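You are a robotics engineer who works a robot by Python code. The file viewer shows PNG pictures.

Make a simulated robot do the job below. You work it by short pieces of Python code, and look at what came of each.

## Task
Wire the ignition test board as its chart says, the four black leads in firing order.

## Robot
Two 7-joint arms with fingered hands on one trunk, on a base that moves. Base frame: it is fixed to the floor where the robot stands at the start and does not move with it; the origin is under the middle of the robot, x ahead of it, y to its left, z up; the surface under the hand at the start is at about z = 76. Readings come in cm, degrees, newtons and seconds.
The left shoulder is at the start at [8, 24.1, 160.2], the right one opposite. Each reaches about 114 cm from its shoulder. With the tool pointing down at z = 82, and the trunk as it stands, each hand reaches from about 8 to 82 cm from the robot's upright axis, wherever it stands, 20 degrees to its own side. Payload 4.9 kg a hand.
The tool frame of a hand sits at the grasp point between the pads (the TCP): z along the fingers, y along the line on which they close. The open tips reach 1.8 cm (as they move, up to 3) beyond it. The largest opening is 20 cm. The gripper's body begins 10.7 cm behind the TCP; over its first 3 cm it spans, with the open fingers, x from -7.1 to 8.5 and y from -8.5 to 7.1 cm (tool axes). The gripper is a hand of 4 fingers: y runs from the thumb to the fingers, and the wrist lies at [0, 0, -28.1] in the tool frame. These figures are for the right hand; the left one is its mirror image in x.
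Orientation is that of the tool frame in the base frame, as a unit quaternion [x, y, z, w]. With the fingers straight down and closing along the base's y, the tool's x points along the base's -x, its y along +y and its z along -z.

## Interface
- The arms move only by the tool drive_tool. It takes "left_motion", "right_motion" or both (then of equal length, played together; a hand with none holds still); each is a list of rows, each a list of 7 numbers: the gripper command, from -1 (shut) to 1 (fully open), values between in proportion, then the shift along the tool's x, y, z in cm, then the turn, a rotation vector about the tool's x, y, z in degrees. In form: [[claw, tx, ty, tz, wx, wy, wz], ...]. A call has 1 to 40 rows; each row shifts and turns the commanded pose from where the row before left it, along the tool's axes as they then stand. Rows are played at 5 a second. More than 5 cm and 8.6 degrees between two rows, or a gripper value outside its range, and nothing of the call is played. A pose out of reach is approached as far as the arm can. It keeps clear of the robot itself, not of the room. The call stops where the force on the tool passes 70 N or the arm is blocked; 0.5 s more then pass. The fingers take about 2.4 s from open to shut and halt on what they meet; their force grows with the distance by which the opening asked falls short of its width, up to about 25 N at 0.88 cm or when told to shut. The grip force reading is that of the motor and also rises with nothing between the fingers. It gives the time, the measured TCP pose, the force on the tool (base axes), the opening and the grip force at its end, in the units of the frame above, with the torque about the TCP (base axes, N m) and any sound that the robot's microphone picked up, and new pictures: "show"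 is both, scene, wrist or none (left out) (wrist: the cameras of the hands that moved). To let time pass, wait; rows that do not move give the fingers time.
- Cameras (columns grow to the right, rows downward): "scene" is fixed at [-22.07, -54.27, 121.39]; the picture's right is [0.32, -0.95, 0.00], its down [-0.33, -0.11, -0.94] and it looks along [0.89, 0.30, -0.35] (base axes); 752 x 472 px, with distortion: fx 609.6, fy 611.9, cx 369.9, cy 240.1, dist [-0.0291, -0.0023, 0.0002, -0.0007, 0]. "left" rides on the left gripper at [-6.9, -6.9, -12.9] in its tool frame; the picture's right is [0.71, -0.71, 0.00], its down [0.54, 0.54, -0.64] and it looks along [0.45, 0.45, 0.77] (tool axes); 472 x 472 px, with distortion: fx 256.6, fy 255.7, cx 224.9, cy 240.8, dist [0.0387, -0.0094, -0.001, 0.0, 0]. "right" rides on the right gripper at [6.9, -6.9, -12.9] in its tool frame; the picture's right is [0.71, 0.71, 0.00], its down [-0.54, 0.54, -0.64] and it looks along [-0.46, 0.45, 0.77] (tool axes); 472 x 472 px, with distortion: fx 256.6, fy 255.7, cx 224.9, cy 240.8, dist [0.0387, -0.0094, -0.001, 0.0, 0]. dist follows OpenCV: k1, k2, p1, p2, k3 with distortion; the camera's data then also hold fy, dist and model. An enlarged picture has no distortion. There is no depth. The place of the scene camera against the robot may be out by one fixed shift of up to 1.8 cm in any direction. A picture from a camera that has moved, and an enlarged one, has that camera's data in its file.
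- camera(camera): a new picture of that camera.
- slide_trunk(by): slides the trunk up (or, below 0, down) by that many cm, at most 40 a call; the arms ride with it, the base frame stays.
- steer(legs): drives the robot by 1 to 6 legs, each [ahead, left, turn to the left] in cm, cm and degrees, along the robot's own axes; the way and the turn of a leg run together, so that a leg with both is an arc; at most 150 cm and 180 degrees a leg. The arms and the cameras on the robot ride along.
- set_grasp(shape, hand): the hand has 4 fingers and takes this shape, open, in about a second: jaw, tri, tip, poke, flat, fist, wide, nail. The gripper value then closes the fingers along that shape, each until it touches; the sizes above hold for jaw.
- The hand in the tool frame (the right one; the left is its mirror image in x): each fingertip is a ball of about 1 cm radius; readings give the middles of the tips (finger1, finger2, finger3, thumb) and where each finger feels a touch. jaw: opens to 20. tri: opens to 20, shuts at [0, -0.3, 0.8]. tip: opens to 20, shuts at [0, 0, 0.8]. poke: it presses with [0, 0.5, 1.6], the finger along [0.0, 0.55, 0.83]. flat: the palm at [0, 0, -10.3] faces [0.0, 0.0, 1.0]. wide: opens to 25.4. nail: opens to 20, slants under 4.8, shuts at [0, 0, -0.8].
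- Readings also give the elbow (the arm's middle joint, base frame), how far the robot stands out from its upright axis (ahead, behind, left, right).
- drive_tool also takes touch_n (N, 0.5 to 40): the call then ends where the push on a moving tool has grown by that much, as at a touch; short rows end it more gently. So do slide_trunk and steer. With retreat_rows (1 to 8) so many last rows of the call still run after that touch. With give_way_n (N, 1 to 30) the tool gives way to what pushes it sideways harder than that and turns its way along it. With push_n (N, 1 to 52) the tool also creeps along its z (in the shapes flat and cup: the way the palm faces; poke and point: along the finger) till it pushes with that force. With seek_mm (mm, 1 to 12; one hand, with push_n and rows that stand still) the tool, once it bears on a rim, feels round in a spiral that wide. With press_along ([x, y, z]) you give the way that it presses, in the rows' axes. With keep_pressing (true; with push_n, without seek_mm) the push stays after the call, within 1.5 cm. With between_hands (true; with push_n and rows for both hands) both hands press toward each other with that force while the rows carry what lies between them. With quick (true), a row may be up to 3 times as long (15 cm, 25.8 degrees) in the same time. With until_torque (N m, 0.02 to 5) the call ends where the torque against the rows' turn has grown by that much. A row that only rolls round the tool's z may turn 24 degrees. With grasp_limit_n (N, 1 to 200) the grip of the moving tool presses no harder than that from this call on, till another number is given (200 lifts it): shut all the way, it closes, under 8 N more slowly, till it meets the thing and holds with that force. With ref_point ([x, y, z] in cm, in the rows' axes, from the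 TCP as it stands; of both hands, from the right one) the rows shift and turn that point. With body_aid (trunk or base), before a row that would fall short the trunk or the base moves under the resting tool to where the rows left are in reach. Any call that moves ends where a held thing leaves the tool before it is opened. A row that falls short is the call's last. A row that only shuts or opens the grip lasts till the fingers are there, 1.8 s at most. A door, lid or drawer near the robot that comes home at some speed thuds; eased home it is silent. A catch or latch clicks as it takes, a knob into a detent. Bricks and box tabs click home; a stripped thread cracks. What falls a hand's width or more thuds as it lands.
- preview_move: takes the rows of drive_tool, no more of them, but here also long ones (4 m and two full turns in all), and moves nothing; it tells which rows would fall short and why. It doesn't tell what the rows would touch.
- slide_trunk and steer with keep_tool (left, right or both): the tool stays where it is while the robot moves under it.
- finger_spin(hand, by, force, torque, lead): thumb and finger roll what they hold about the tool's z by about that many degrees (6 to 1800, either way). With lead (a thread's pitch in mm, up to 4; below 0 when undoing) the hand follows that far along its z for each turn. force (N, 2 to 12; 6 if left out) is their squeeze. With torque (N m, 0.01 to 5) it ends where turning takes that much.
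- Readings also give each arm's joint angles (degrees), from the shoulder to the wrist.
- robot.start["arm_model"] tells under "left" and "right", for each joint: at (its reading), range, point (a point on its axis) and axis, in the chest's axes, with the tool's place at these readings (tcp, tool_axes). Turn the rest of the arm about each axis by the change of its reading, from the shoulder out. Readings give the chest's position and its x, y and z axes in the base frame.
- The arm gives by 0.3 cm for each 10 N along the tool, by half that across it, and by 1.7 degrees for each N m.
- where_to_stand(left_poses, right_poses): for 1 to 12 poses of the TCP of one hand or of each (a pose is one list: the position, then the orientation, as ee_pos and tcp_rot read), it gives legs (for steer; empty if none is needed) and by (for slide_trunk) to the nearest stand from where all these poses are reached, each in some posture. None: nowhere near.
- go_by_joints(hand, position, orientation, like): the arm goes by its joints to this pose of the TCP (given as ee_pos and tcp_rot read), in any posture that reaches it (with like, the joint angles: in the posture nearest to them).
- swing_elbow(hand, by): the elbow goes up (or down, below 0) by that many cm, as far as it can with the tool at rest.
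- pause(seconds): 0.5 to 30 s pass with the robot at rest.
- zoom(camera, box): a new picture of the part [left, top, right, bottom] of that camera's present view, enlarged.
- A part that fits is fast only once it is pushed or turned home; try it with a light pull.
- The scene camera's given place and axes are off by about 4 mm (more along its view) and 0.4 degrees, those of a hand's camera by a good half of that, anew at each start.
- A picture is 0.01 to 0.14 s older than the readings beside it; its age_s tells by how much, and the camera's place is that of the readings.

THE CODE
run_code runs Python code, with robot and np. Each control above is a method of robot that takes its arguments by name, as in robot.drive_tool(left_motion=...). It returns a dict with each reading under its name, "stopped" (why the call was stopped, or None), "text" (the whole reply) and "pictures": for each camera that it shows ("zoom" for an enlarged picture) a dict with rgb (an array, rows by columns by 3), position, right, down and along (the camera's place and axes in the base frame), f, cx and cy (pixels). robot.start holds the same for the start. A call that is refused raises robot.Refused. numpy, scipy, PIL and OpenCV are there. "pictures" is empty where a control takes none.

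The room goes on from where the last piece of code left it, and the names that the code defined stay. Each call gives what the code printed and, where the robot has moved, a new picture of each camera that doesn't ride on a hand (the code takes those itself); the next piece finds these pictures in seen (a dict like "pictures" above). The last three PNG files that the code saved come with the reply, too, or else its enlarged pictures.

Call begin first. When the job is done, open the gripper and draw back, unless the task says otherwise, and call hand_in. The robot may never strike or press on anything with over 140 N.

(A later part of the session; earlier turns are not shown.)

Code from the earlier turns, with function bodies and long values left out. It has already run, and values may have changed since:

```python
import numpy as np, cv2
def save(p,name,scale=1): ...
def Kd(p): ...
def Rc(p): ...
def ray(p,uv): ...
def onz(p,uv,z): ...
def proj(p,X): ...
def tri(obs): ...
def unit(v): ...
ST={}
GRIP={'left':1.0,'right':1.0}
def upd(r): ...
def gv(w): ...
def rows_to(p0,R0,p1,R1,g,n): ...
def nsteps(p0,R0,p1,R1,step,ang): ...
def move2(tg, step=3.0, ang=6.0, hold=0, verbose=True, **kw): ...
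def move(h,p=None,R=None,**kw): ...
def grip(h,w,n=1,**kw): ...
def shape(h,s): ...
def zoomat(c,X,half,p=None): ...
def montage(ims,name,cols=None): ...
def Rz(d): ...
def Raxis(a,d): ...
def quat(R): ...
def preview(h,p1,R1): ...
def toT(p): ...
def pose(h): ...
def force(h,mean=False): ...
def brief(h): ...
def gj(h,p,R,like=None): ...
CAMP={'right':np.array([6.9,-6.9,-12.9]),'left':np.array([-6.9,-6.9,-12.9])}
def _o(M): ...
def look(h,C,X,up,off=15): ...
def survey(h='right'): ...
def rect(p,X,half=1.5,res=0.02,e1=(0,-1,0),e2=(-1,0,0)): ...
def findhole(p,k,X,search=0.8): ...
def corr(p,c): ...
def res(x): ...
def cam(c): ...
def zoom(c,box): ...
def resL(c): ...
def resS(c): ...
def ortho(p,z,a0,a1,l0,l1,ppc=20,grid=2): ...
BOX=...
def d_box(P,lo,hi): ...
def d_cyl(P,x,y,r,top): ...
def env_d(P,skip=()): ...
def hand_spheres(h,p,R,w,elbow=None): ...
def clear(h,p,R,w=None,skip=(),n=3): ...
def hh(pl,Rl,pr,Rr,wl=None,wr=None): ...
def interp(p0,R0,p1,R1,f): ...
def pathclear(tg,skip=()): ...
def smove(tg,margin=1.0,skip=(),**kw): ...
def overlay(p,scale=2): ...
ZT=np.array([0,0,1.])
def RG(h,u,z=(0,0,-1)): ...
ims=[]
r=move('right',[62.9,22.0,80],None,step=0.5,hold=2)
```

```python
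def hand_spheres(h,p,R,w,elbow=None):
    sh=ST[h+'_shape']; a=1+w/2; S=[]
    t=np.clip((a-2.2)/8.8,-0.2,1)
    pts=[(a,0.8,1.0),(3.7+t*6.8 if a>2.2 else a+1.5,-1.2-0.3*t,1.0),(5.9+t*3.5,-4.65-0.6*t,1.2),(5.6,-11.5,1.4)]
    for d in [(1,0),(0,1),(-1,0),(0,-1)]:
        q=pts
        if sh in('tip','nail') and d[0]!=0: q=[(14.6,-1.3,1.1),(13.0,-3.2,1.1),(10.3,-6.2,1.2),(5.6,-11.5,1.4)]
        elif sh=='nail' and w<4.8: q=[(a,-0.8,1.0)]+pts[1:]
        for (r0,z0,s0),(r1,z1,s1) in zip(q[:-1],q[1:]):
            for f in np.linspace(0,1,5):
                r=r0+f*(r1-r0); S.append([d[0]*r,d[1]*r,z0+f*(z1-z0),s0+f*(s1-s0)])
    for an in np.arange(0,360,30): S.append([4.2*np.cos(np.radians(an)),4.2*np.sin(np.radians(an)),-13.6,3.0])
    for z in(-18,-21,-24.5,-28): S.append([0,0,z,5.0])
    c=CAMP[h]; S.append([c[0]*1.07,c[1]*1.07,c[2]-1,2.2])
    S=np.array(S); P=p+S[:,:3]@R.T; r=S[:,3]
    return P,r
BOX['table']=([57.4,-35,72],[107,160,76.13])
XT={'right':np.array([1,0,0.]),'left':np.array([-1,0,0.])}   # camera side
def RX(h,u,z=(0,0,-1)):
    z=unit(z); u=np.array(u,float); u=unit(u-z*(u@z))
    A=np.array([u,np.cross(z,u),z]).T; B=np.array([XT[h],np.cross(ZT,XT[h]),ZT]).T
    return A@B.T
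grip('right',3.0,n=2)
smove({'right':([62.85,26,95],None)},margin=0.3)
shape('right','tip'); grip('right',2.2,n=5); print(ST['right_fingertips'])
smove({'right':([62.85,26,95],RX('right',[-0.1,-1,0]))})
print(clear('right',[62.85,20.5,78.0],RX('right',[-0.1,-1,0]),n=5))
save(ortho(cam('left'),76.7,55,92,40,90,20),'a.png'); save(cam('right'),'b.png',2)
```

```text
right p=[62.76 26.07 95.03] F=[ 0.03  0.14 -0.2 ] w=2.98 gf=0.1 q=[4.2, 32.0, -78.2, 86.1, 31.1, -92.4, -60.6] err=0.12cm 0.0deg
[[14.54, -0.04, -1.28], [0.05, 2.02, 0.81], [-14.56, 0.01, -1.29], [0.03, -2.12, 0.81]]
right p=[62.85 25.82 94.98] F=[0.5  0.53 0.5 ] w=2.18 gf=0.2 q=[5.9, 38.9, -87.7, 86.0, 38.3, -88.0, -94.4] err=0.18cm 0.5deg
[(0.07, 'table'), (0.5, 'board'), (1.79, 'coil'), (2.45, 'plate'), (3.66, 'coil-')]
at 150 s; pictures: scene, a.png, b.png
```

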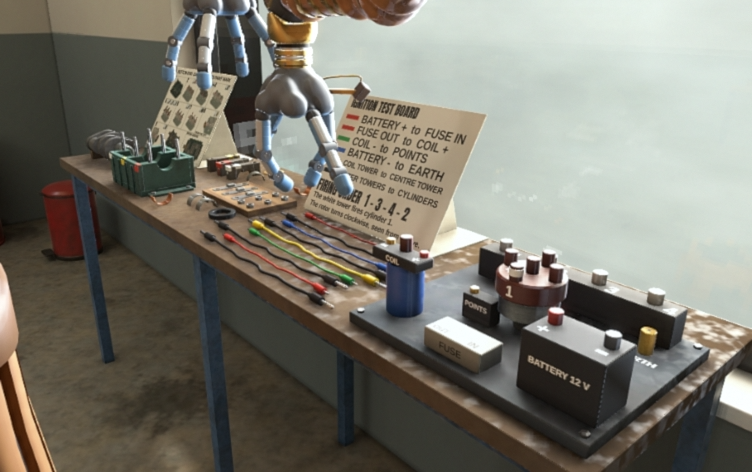

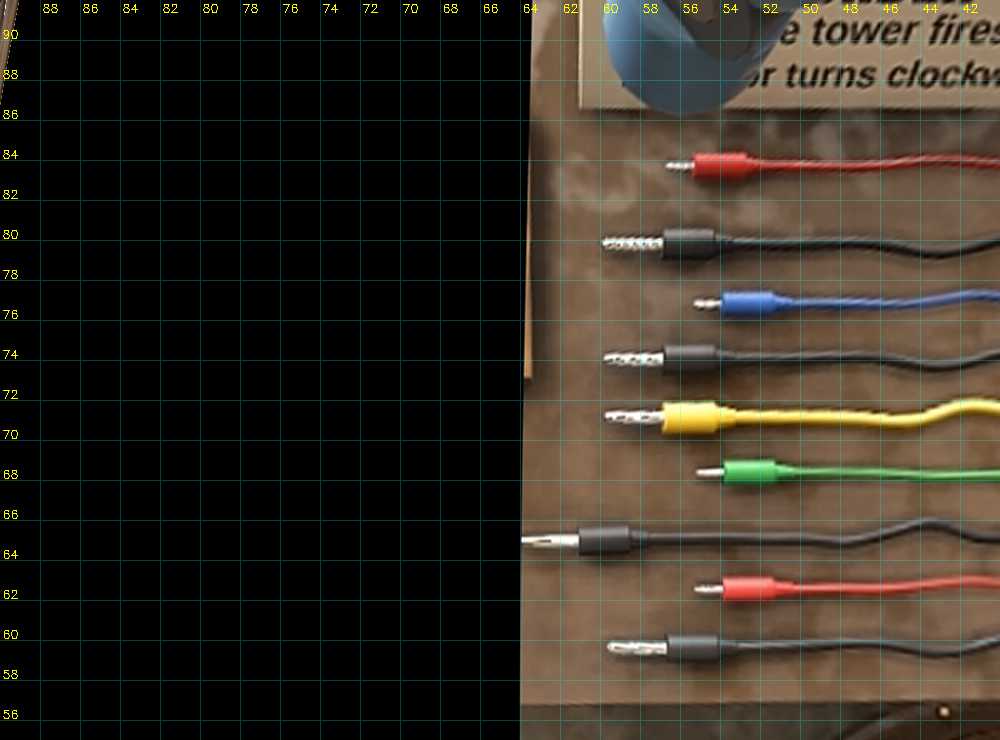

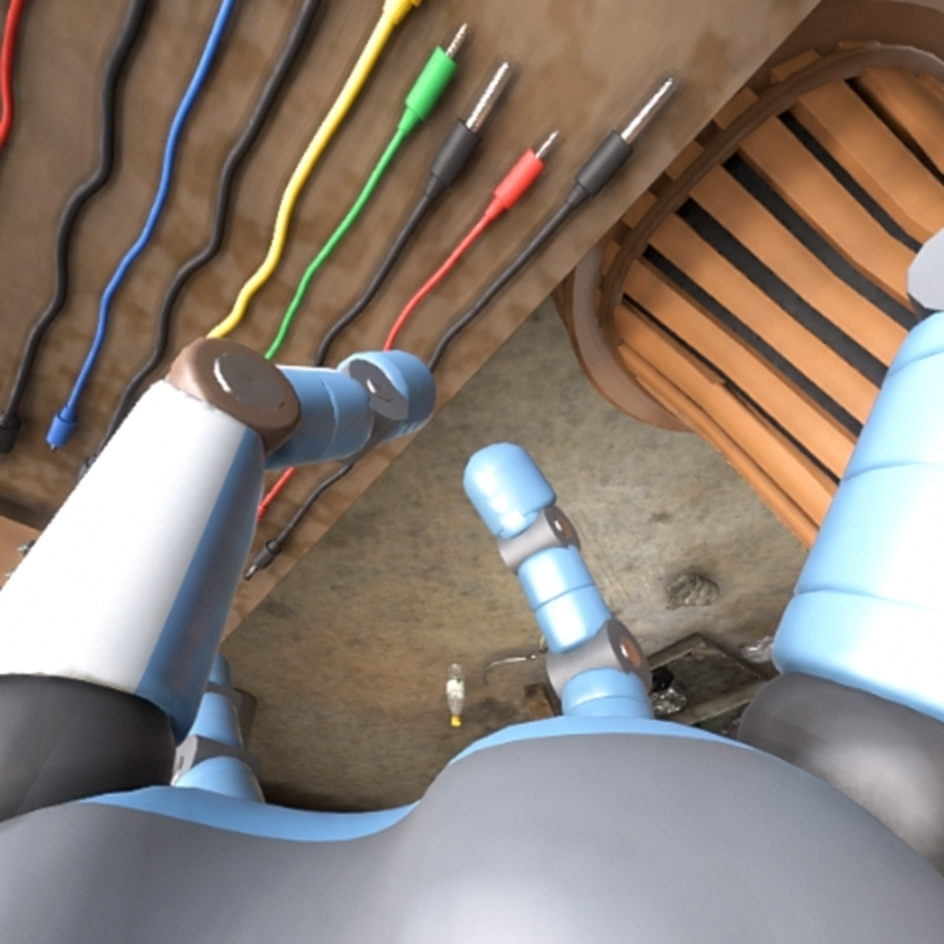

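```python
p=zoomat('right',[62.85,20,76.7],45); im=ortho(p,76.73,58,69,14,26,50,1); save(im,'a.png')
def tilt(u,deg): 
    u=unit(u); return np.cos(np.radians(deg))*np.array([0,0,-1.])+np.sin(np.radians(deg))*u
u=[-0.05,-1,0]; R=RX('right',u,tilt(u,3))
smove({'right':([62.85,20.5,80.5],R)},hold=2)
save(zoom('right',[145,100,305,260]),'b.png',1.5)
```

```text
right p=[62.68 20.42 80.44] F=[-0.31 -0.07 -0.5 ] w=2.18 gf=0.0 q=[5.0, 33.9, -91.1, 67.8, 35.5, -74.1, -103.4] err=0.20cm 0.4deg
at 152 s; pictures: scene, a.png, b.png
```

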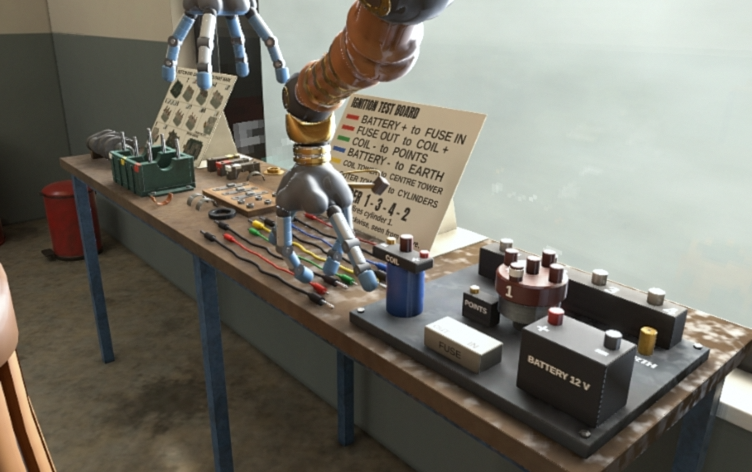

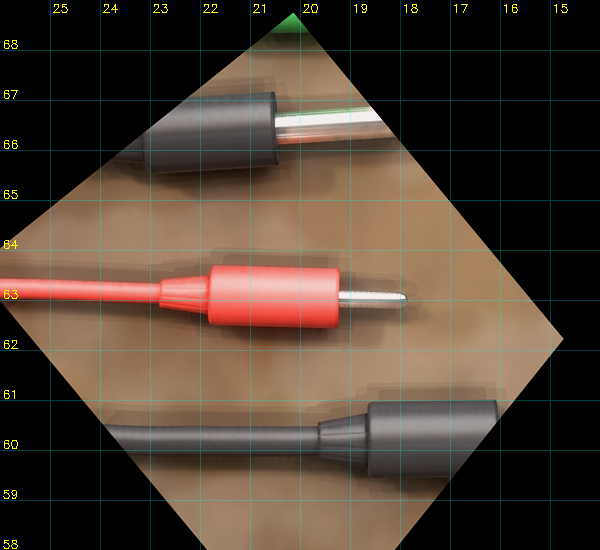

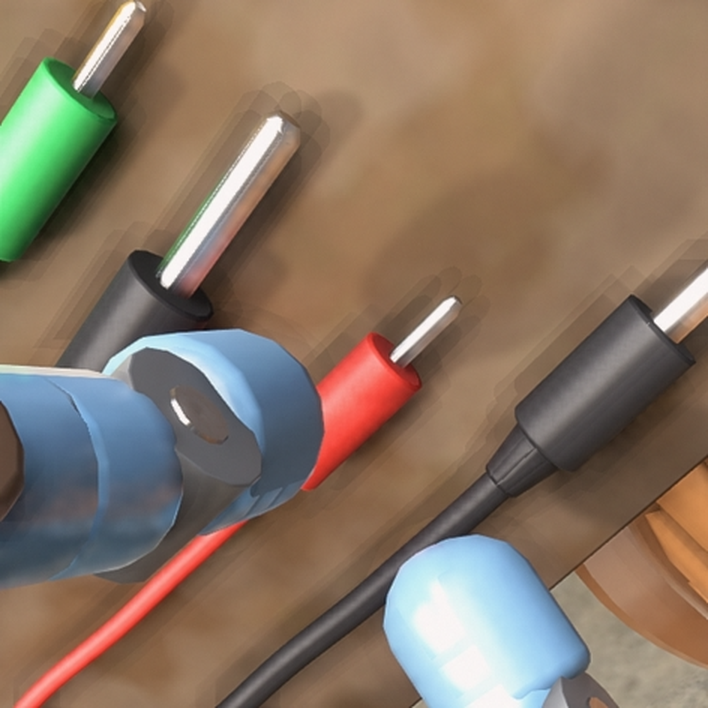

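```python
def tips(h): return np.round(np.array(ST[h+'_fingertips'])[[1,3]],2).tolist()
def rep(h,r): print(brief(h).split(' q=')[0],tips(h),r.get(h+'_touch'),r['stopped'])
grip('right',1.7,n=2)
move('right',[63.05,20.75,78.7],R,step=1,hold=2)
r=move('right',[63.05,20.75,78.1],R,step=0.3,hold=2); rep('right',r)
r=upd(robot.drive_tool(right_motion=[[GRIP['right'],0,0,0,0,0,0]]*5,push_n=3)); rep('right',r)
ims=[zoom('right',[145,120,305,280])]
GRIP['right']=-1
r=upd(robot.drive_tool(right_motion=[[-1,0,0,0,0,0,0]]*5,push_n=2,grasp_limit_n=5)); rep('right',r)
ims.append(zoom('right',[145,120,305,280]))
p,_=pose('right')
r=move('right',p+[0,0,2.5],R,step=0.5,hold=2); rep('right',r)
ims.append(zoom('right',[145,120,305,280])); montage(ims,'a.png'); save(zoomat('scene',[62.85,21,79],40),'b.png')
```

```text
right p=[63.04 20.7  78.85] F=[ 0.24 -0.2   1.  ] w=1.6 gf=0.1 q=[2.6, 33.8, -89.9, 63.8, 35.8, -71.1, -104.2] err=0.16cm 0.3deg
right p=[63.12 20.82 77.97] F=[-2.06 -0.08  2.6 ] w=1.6 gf=0.1 q=[1.0, 33.9, -89.3, 61.7, 36.3, -69.9, -104.9] err=0.16cm 0.4deg
right p=[63.12 20.82 77.97] F=[-2.06 -0.08  2.6 ] w=1.6 gf=0.1 [[0.05, 1.84, 0.78], [0.01, -1.69, 0.79]] [None, None, None, [-0.15, -2.76, 0.87]] None
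right p=[63.1  20.82 78.02] F=[-2.15  0.45  2.4 ] w=1.7 gf=0.1 [[0.05, 1.84, 0.78], [-0.04, -1.87, 0.8]] [None, None, None, [-0.08, -2.94, 0.85]] None
right p=[63.16 20.87 78.  ] F=[-0.91  0.15  1.9 ] w=0.51 gf=5.3 [[-0.03, 1.26, 0.76], [-0.01, -1.24, 0.8]] [[12.88, 0.04, 0.87], [-0.03, 0.52, 1.16], None, [-0.02, -0.6, 1.19]] None
right p=[63.17 20.85 80.44] F=[0.29 0.88 0.5 ] w=0.51 gf=5.4 q=[4.4, 33.9, -90.3, 67.2, 35.2, -73.5, -103.7] err=0.06cm 0.3deg
right p=[63.17 20.85 80.44] F=[0.29 0.88 0.5 ] w=0.51 gf=5.4 [[-0.03, 1.26, 0.76], [-0.01, -1.24, 0.8]] [None, [-0.04, 0.51, 1.0], None, [0.01, -0.6, 1.16]] None
at 160 s; pictures: scene, a.png, b.png
```

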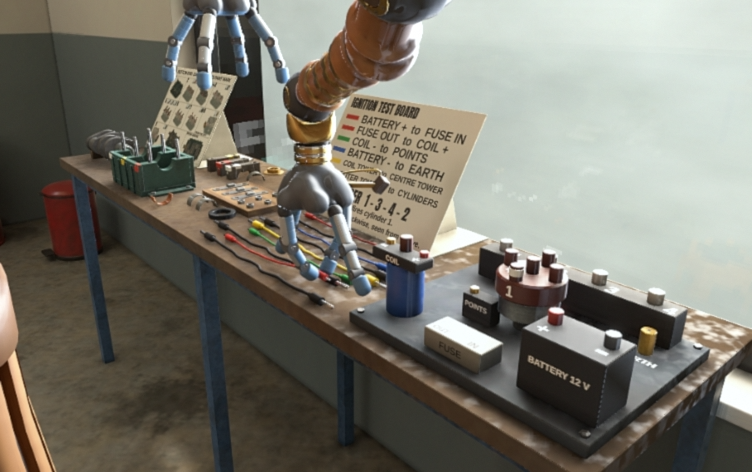

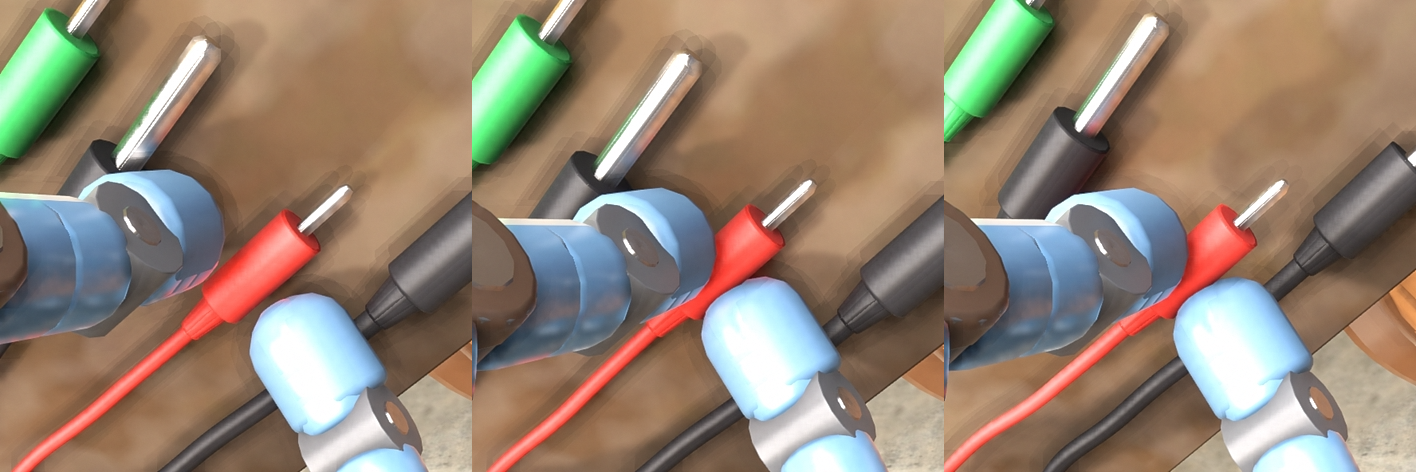

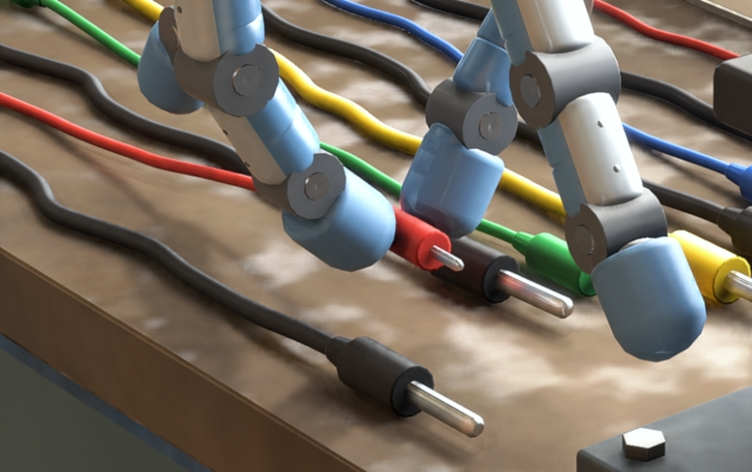

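```python
print(ST['right_fingertips'])
r=smove({'right':([62.9,29,90],RX('right',[0,-1,0]))},step=1.5,hold=3,margin=0.5); rep('right',r); print(ST['right_fingertips'])
save(zoom('right',[145,120,305,280]),'a.png'); save(zoomat('scene',[62.85,32,86],80),'b.png',1.5)
```

```text
[[12.61, 0.01, 0.21], [-0.03, 1.26, 0.76], [-12.61, 0.0, 0.2], [-0.01, -1.24, 0.8]]
right p=[62.69 29.06 89.9 ] F=[-0.48 -0.17  0.4 ] w=0.51 gf=4.9 q=[-2.4, 38.7, -84.7, 74.6, 39.1, -80.8, -101.2] err=0.24cm 0.5deg
right p=[62.69 29.06 89.9 ] F=[-0.48 -0.17  0.4 ] w=0.51 gf=4.9 [[-0.03, 1.26, 0.76], [-0.01, -1.24, 0.8]] [None, [-0.01, 0.55, 1.1], None, [0.03, -0.61, 1.26]] None
[[12.61, 0.01, 0.21], [-0.03, 1.26, 0.76], [-12.61, 0.0, 0.2], [-0.01, -1.24, 0.8]]
at 162 s; pictures: scene, a.png, b.png
```

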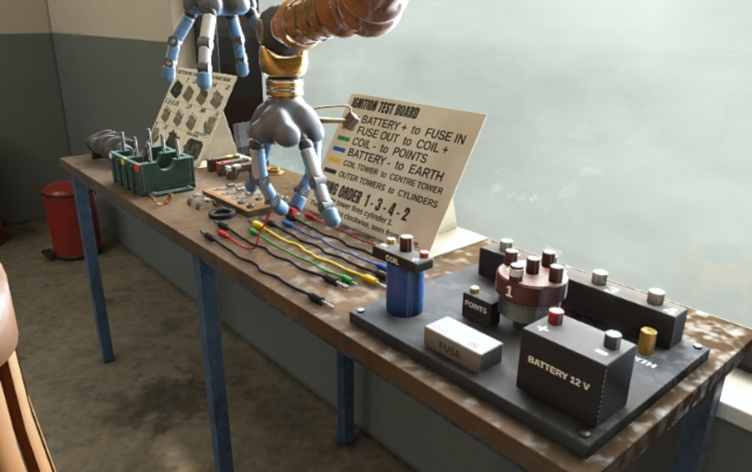

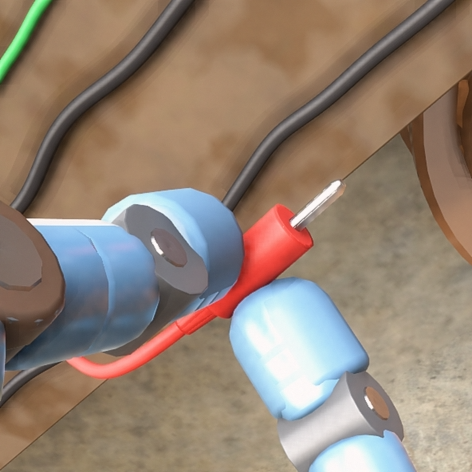

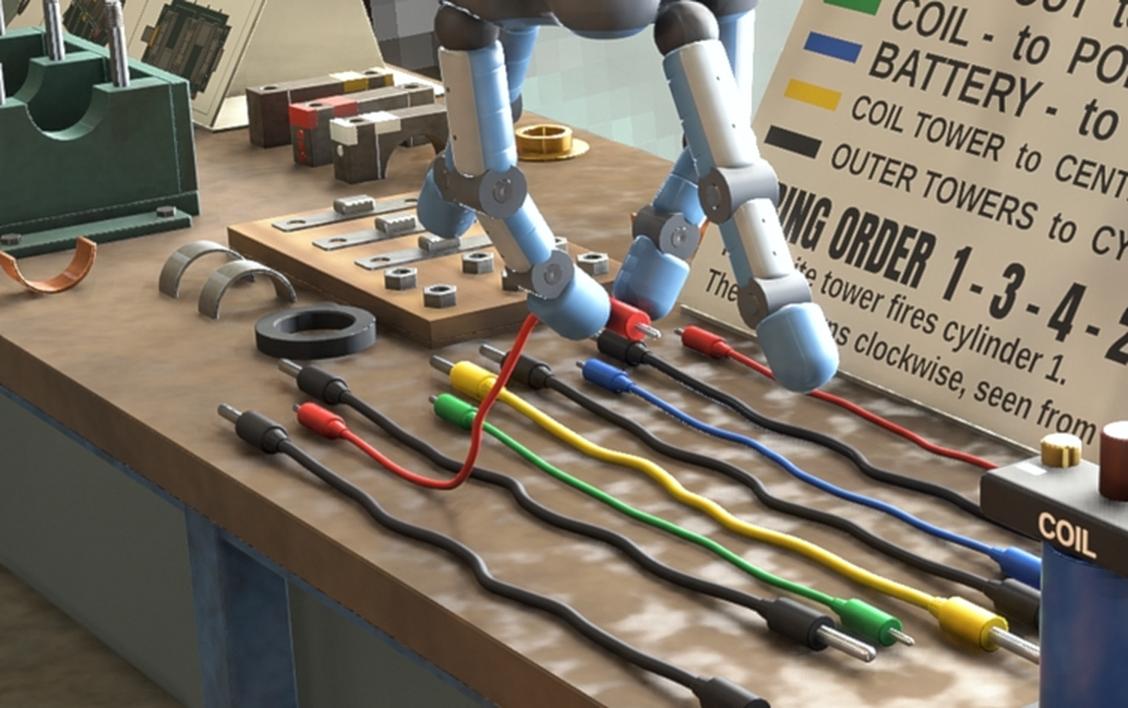

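```python
r=smove({'right':([62.9,25,81],None)},step=1.5,hold=1,margin=0.5)
ims=[]
for N in (2,8,14,25,5):
    r=upd(robot.drive_tool(right_motion=[[-1,0,0,0,0,0,0]]*5,grasp_limit_n=N)); print(N,r['right_grip_width'],r['right_grip_force'],r['right_fingertips'],r.get('right_touch'),r['stopped'])
    ims.append(zoom('right',[175,150,275,250]))
    if r['stopped']: break
montage(ims,'a.png',3)
```

```text
right p=[63.08 24.93 81.11] F=[ 0.49  1.12 -0.2 ] w=0.51 gf=5.2 q=[-1.0, 35.2, -87.4, 64.6, 37.7, -70.5, -106.1] err=0.22cm 0.0deg
2 0.46 2.0 [[13.59, 0.01, -0.52], [0.0, 1.34, 0.83], [-13.41, -0.01, -0.22], [-0.01, -1.24, 0.8]] [None, [0.0, 0.47, 1.25], None, [-0.01, -0.45, 1.22]] None
8 0.42 4.6 [[13.15, 0.01, -0.12], [0.04, 1.23, 0.76], [-13.09, -0.02, -0.14], [-0.01, -1.24, 0.8]] [None, [-0.01, 0.47, 1.24], None, [-0.01, -0.55, 1.22]] None
14 0.42 5.0 [[13.49, 0.04, -0.51], [0.04, 1.23, 0.76], [-13.39, 0.03, -0.45], [-0.01, -1.24, 0.8]] [None, [0.0, 0.53, 1.22], None, [-0.07, -0.5, 1.27]] None
25 0.41 5.0 [[13.49, 0.04, -0.51], [-0.03, 1.09, 0.78], [-13.79, 0.0, -0.71], [-0.01, -1.24, 0.8]] [None, [-0.01, 0.48, 1.21], None, [0.05, -0.51, 1.28]] None
5 0.33 4.8 [[12.57, -0.01, 0.12], [-0.03, 1.09, 0.78], [-12.46, 0.01, 0.17], [0.06, -1.07, 0.66]] [None, [0.0, 0.54, 1.19], None, [-0.06, -0.51, 1.28]] None
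at 170 s; pictures: scene, a.png
```

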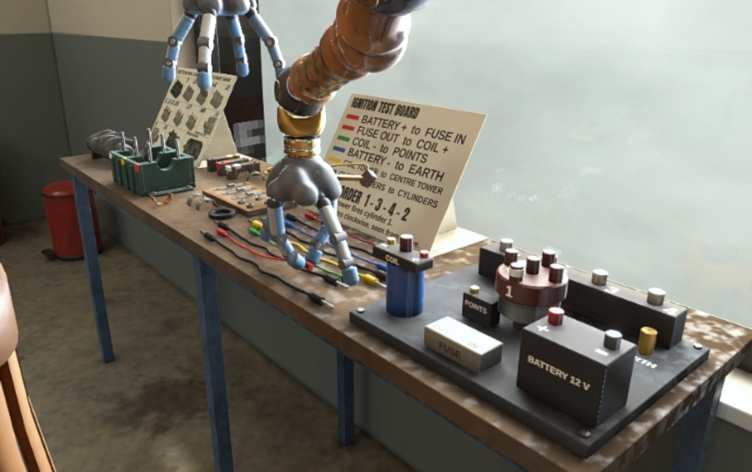

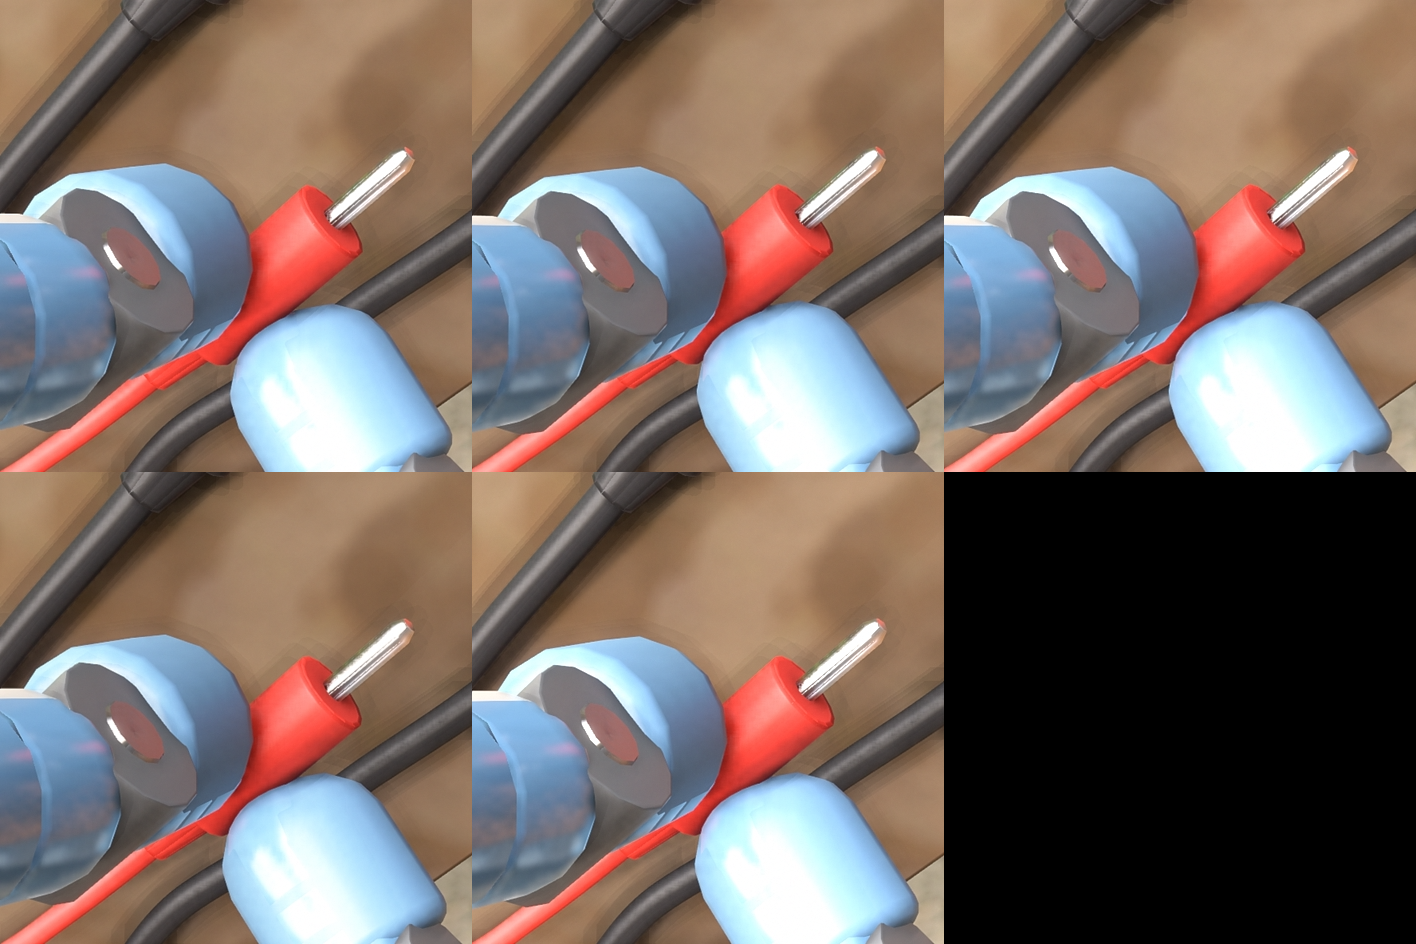

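```python
u=[-0.05,-1,0]; R=RX('right',u,tilt(u,4))
r=move('right',[63.05,24.0,78.25],R,step=0.7,hold=2); rep('right',r)
r=grip('right',1.8,n=4); rep('right',r)
r=move('right',[63.05,26.0,86],R,step=1.5,hold=1)
shape('right','nail'); r=grip('right',2.2,n=6); print(r['right_fingertips'])
p=cam('right'); save(p,'b.png',2); p=zoomat('right',[63,23.5,76.7],60); save(ortho(p,76.73,58,69,17,30,50,1),'a.png')
```

```text
STOPPED stopped in row 2 (right hand): the held thing left the tool; the commanded pose is now the measured one
right p=[63.18 24.81 80.97] F=[ 0.8  0.6 -0.1] w=0.0 gf=5.4 q=[-1.7, 35.3, -87.1, 63.9, 37.8, -70.7, -105.8] err=2.84cm 4.6deg
right p=[63.18 24.81 80.97] F=[ 0.8  0.6 -0.1] w=0.0 gf=5.4 [[-0.02, 0.99, 0.95], [0.0, -0.77, 0.93]] None stopped in row 2 (right hand): the held thing left the tool; the commanded pose is now the measured one
right p=[63.16 24.81 80.95] F=[ 0.62 -0.44  0.5 ] w=1.9 gf=0.0 [[-0.04, 1.95, 0.79], [0.01, -1.92, 0.78]] None None
right p=[63.13 25.97 85.95] F=[ 0.19 -0.12  0.3 ] w=1.9 gf=0.1 q=[-3.2, 37.6, -85.7, 69.3, 37.7, -79.9, -99.8] err=0.10cm 0.4deg
[[14.62, 0.06, -1.26], [-0.09, 2.0, -0.89], [-14.47, 0.02, -1.25], [-0.03, -2.12, -0.79]]
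at 180 s; pictures: scene, b.png, a.png
```

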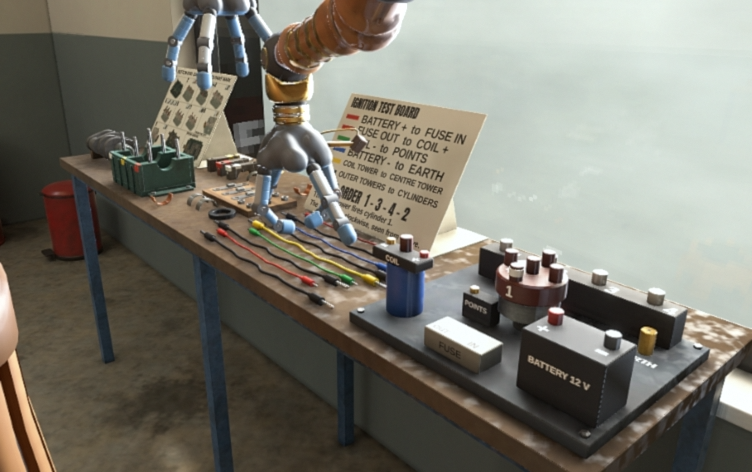

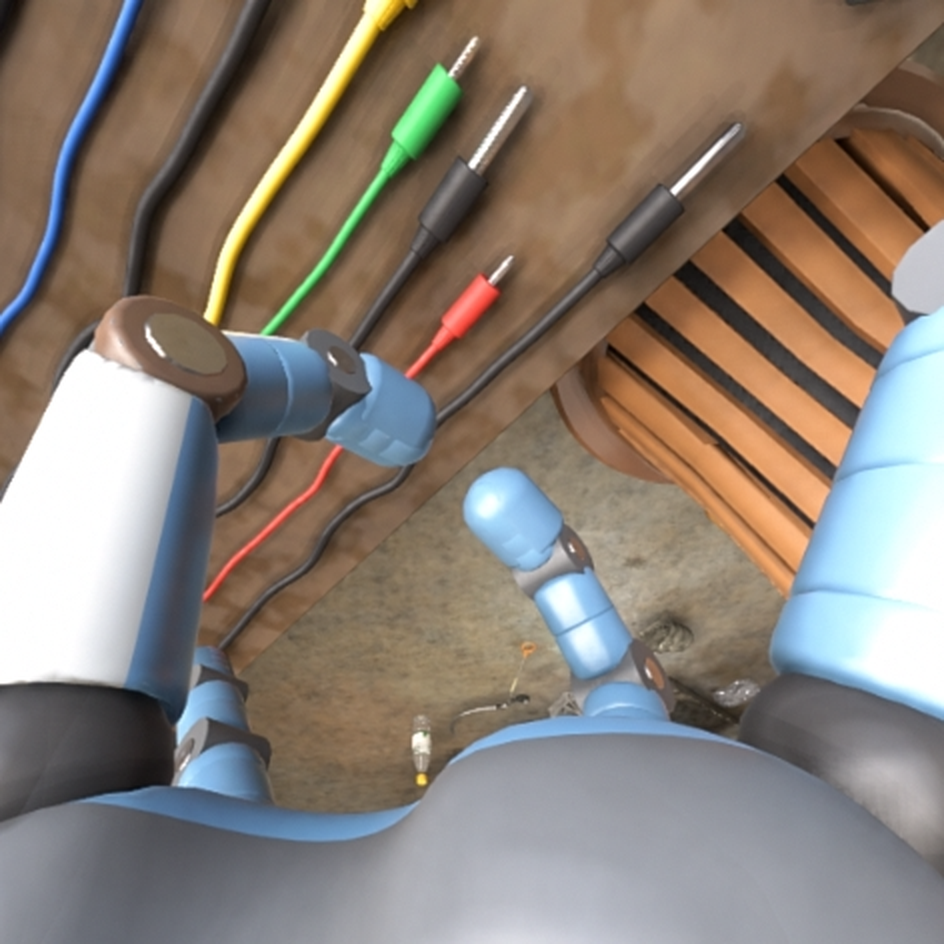

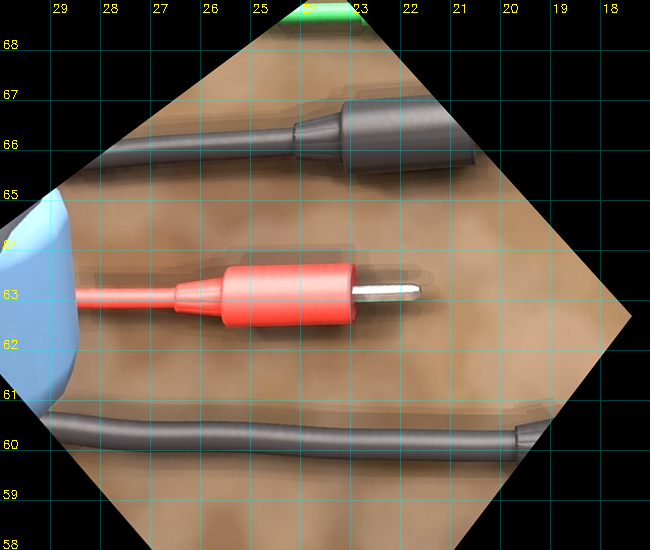

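```python
shape('right','tip'); grip('right',1.7,n=6)
R=RX('right',[0,-1,0])
move('right',[63.1,24.45,79.0],R,step=2,hold=2)
r=move('right',[63.1,24.45,78.15],R,step=0.3,hold=2); rep('right',r)
r=upd(robot.drive_tool(right_motion=[[GRIP['right'],0,0,0,0,0,0]]*8,push_n=4)); rep('right',r)
ims=[zoom('right',[175,150,275,250])]
GRIP['right']=-1
r=upd(robot.drive_tool(right_motion=[[-1,0,0,0,0,0,0]]*6,push_n=4,grasp_limit_n=5)); rep('right',r); print(r['right_fingertips'])
ims.append(zoom('right',[175,150,275,250])); montage(ims,'a.png'); save(zoomat('scene',[63,24,77],25),'b.png')
```

```text
right p=[62.99 24.52 79.03] F=[-0.1  -0.41 -0.3 ] w=1.61 gf=0.2 q=[-2.4, 34.2, -86.2, 61.1, 37.2, -68.2, -107.3] err=0.13cm 0.3deg
right p=[63.11 24.43 78.17] F=[-0.02 -0.36  0.1 ] w=1.61 gf=0.0 q=[-4.1, 34.3, -85.6, 58.8, 37.3, -66.9, -107.3] err=0.03cm 0.3deg
right p=[63.11 24.43 78.17] F=[-0.02 -0.36  0.1 ] w=1.61 gf=0.0 [[-0.02, 1.8, 0.79], [-0.11, -1.8, 0.79]] None None
right p=[63.13 24.39 77.89] F=[ 0.69 -0.17  5.9 ] w=1.65 gf=0.1 [[-0.02, 1.8, 0.79], [-0.04, -1.62, 0.83]] [None, [0.02, 1.64, 1.91], None, [-0.11, -1.91, 1.96]] None
right p=[63.13 24.37 77.88] F=[ 0.16 -0.84  4.3 ] w=0.61 gf=4.8 [[-0.01, 1.28, 0.82], [0.03, -1.24, 0.74]] [None, [-0.09, 0.67, 1.2], None, [-0.02, -0.57, 1.16]] None
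[[12.65, -0.02, 0.09], [-0.01, 1.28, 0.82], [-12.63, -0.03, 0.09], [0.03, -1.24, 0.74]]
at 191 s; pictures: scene, a.png, b.png
```

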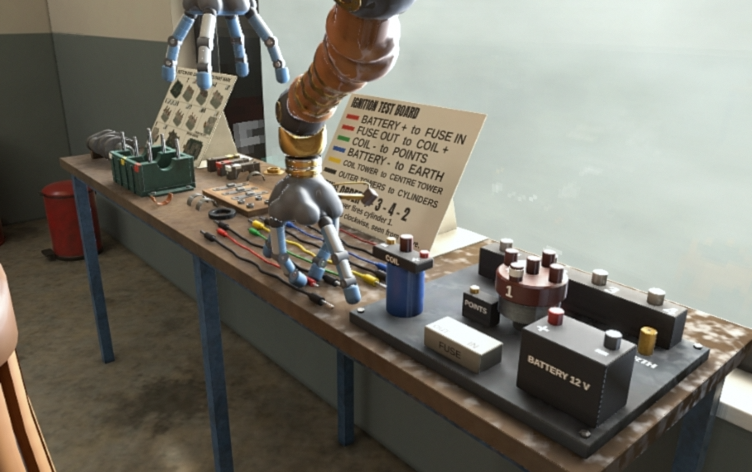

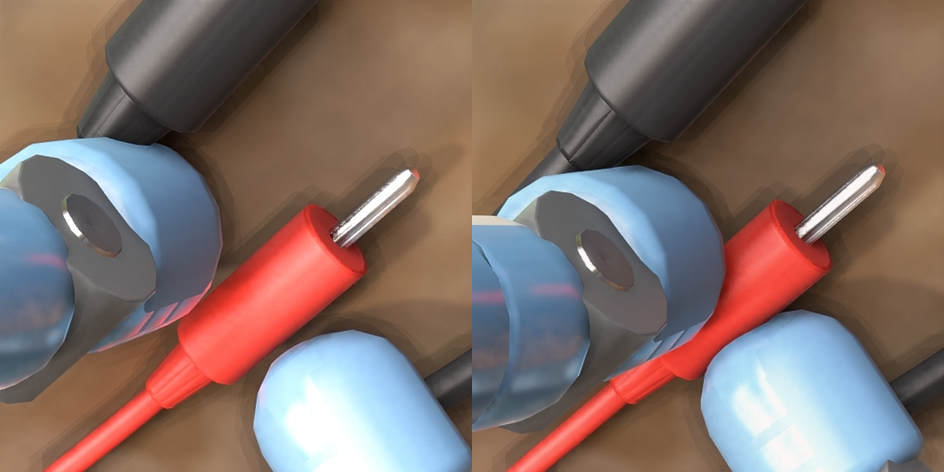

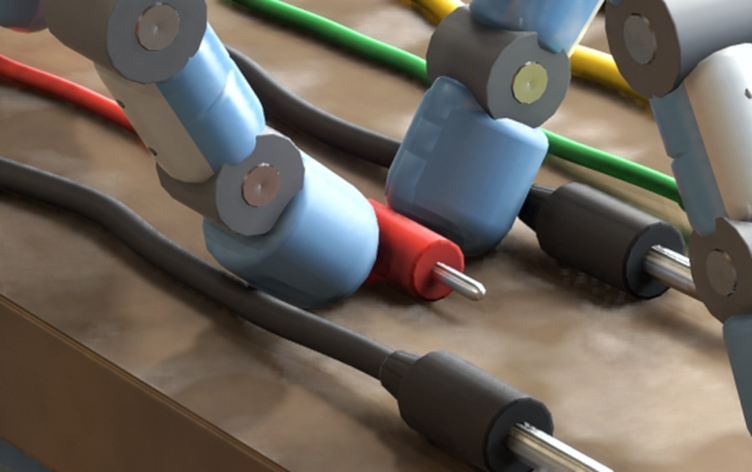

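```python
BOX['table']=([57.4,-35,72],[107,160,75.97])
r=move('right',[63.1,24.4,78.7],R,step=0.4,hold=2); rep('right',r)
for i in range(3):
    r=upd(robot.pause(seconds=3)); rep('right',r)
for N in (8,12,20):
    r=upd(robot.drive_tool(right_motion=[[-1,0,0,0,0,0,0]]*8,grasp_limit_n=N)); print(N,end=' '); rep('right',r); print(r['right_fingertips'][0])
    if r['stopped']: break
save(zoomat('scene',[63,24,77],25),'b.png')
```

```text
right p=[63.15 24.65 78.54] F=[ 0.43 -0.91 -0.3 ] w=0.62 gf=4.6 q=[-3.7, 34.3, -85.7, 59.8, 37.0, -67.6, -107.1] err=0.30cm 0.3deg
right p=[63.15 24.65 78.54] F=[ 0.43 -0.91 -0.3 ] w=0.62 gf=4.6 [[-0.01, 1.28, 0.82], [0.03, -1.24, 0.74]] [None, [-0.1, 0.62, 1.1], None, [0.0, -0.45, 1.09]] None
right p=[63.15 24.65 78.54] F=[ 0.05 -0.09  0.8 ] w=0.59 gf=4.9 [[-0.01, 1.28, 0.82], [0.03, -1.24, 0.74]] [None, [0.0, 0.67, 1.06], None, [0.07, -0.38, 1.11]] None
right p=[63.15 24.65 78.54] F=[0.29 0.29 0.1 ] w=0.62 gf=4.5 [[-0.01, 1.28, 0.82], [0.03, -1.24, 0.74]] [None, [-0.05, 0.7, 1.05], None, [0.05, -0.5, 1.12]] None
right p=[63.15 24.65 78.54] F=[0.  0.  0.1] w=0.62 gf=5.2 [[-0.01, 1.28, 0.82], [0.03, -1.24, 0.74]] [None, [-0.01, 0.58, 1.17], None, [-0.04, -0.46, 1.08]] None
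8 right p=[63.15 24.65 78.54] F=[0.36 0.57 0.3 ] w=0.7 gf=5.1 [[-0.01, 1.28, 0.82], [0.03, -1.24, 0.74]] [None, [-0.08, 0.53, 1.1], None, [-0.01, -0.45, 1.09]] None
[12.8, 0.06, 0.03]
12 right p=[63.15 24.65 78.54] F=[-0.48  0.41  0.4 ] w=0.7 gf=5.1 [[-0.01, 1.28, 0.82], [0.03, -1.24, 0.74]] [None, [-0.09, 0.65, 1.06], None, [0.07, -0.46, 1.11]] None
[13.26, -0.03, -0.23]
20 right p=[63.15 24.65 78.54] F=[ 0.14 -0.03 -0.3 ] w=0.7 gf=5.4 [[-0.01, 1.28, 0.82], [0.03, -1.24, 0.74]] [None, [-0.11, 0.58, 1.03], None, [-0.01, -0.46, 1.14]] None
[13.66, 0.01, -0.43]
at 207 s; pictures: scene, b.png
```

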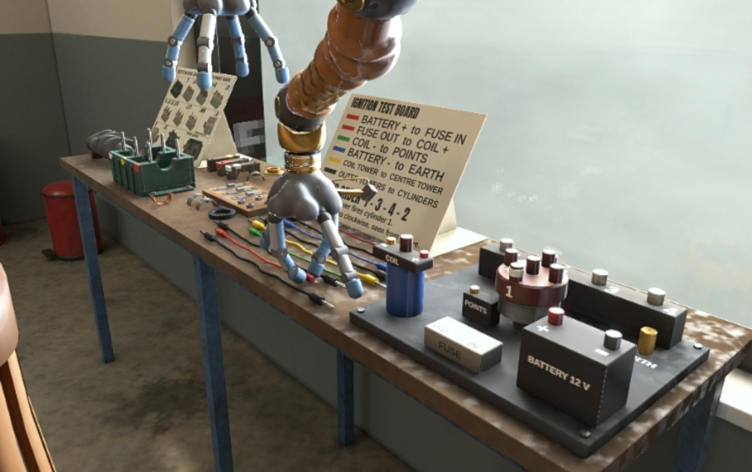

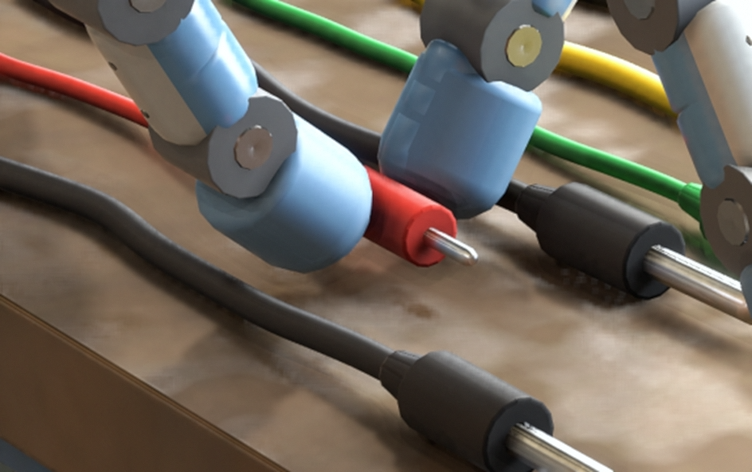

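```python
smove({'left':([62,62,108],None)})
grip('left',5.5,n=2)
r=smove({'right':([63,28,90],None)},step=1.2,margin=0.3); rep('right',r)
r=smove({'right':([63.5,32,102],RX('right',[-0.7,-0.7,0]))},step=1.2,ang=4); rep('right',r)
r=smove({'right':([63.5,32,114],RX('right',[-1,0,0]))},step=1.0,ang=4,hold=10); rep('right',r)
save(zoom('scene',[130,40,450,300]),'b.png',1.5)
```

```text
left p=[ 61.83  61.86 108.  ] F=[0.17 0.69 0.3 ] w=19.95 gf=0.1 q=[93.3, 76.5, -115.9, 113.5, 65.8, -72.7, -108.9] err=0.22cm 0.0deg
right p=[63.04 27.69 90.03] F=[ 0.38 -0.82 -0.1 ] w=0.5 gf=5.2 q=[-0.3, 37.5, -84.5, 76.2, 37.3, -82.4, -101.9] err=0.31cm 0.2deg
right p=[63.04 27.69 90.03] F=[ 0.38 -0.82 -0.1 ] w=0.5 gf=5.2 [[0.06, 1.33, 0.84], [0.02, -1.05, 0.86]] [None, [-0.05, 0.58, 1.22], None, [-0.06, -0.51, 1.24]] None
right p=[ 63.54  32.14 101.86] F=[ 0.22  0.02 -0.3 ] w=0.57 gf=4.7 q=[-7.6, 38.0, -69.1, 83.8, 35.9, -97.5, -57.7] err=0.20cm 0.8deg
right p=[ 63.54  32.14 101.86] F=[ 0.22  0.02 -0.3 ] w=0.57 gf=4.7 [[-0.08, 1.36, 0.79], [0.02, -1.05, 0.86]] [None, [0.05, 0.62, 1.25], None, [0.01, -0.42, 1.27]] None
STOPPED stopped in row 8 (right hand): the held thing left the tool; the commanded pose is now the measured one
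right p=[ 63.49  32.02 107.75] F=[ 0.03  0.14 -0.4 ] w=0.01 gf=16.7 q=[-9.4, 37.1, -62.2, 89.8, 33.8, -105.6, -35.9] err=6.25cm 22.8deg
Traceback (most recent call last):
  File "code31", line 6, in <module>
    r=smove({'right':([63.5,32,114],RX('right',[-1,0,0]))},step=1.0,ang=4,hold=10); rep('right',r)
RuntimeError: stopped in row 8 (right hand): the held thing left the tool; the commanded pose is now the measured one
at 219 s; pictures: scene
```

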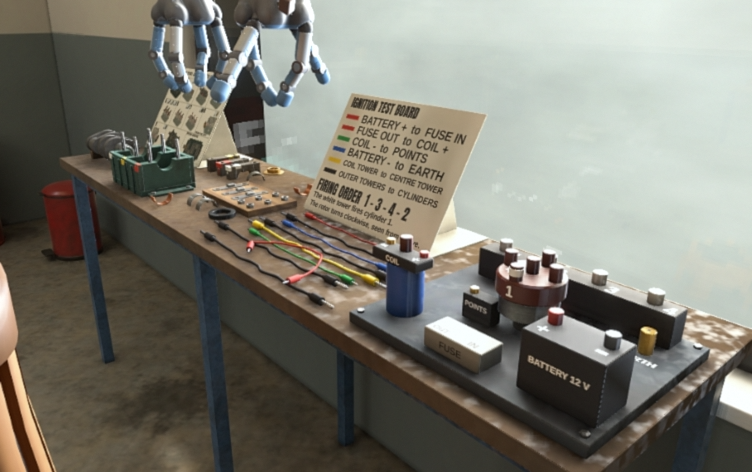

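```python
grip('right',20,n=2); shape('right','jaw')
p,R=look('right',[66,32,118],[68,35,76],[0,-1,0]); smove({'right':(p,R)},hold=2)
p=cam('right'); save(ortho(p,76.6,55,90,10,66,24),'a.png'); save(zoom('scene',[190,190,410,330]),'b.png',1.5)
```

```text
right p=[ 66.76  36.43 102.68] F=[0.96 0.35 0.1 ] w=19.96 gf=0.0 q=[-32.1, 53.1, -65.1, 50.5, 39.8, -102.4, -57.5] err=0.21cm 0.4deg
at 226 s; pictures: scene, a.png, b.png
```

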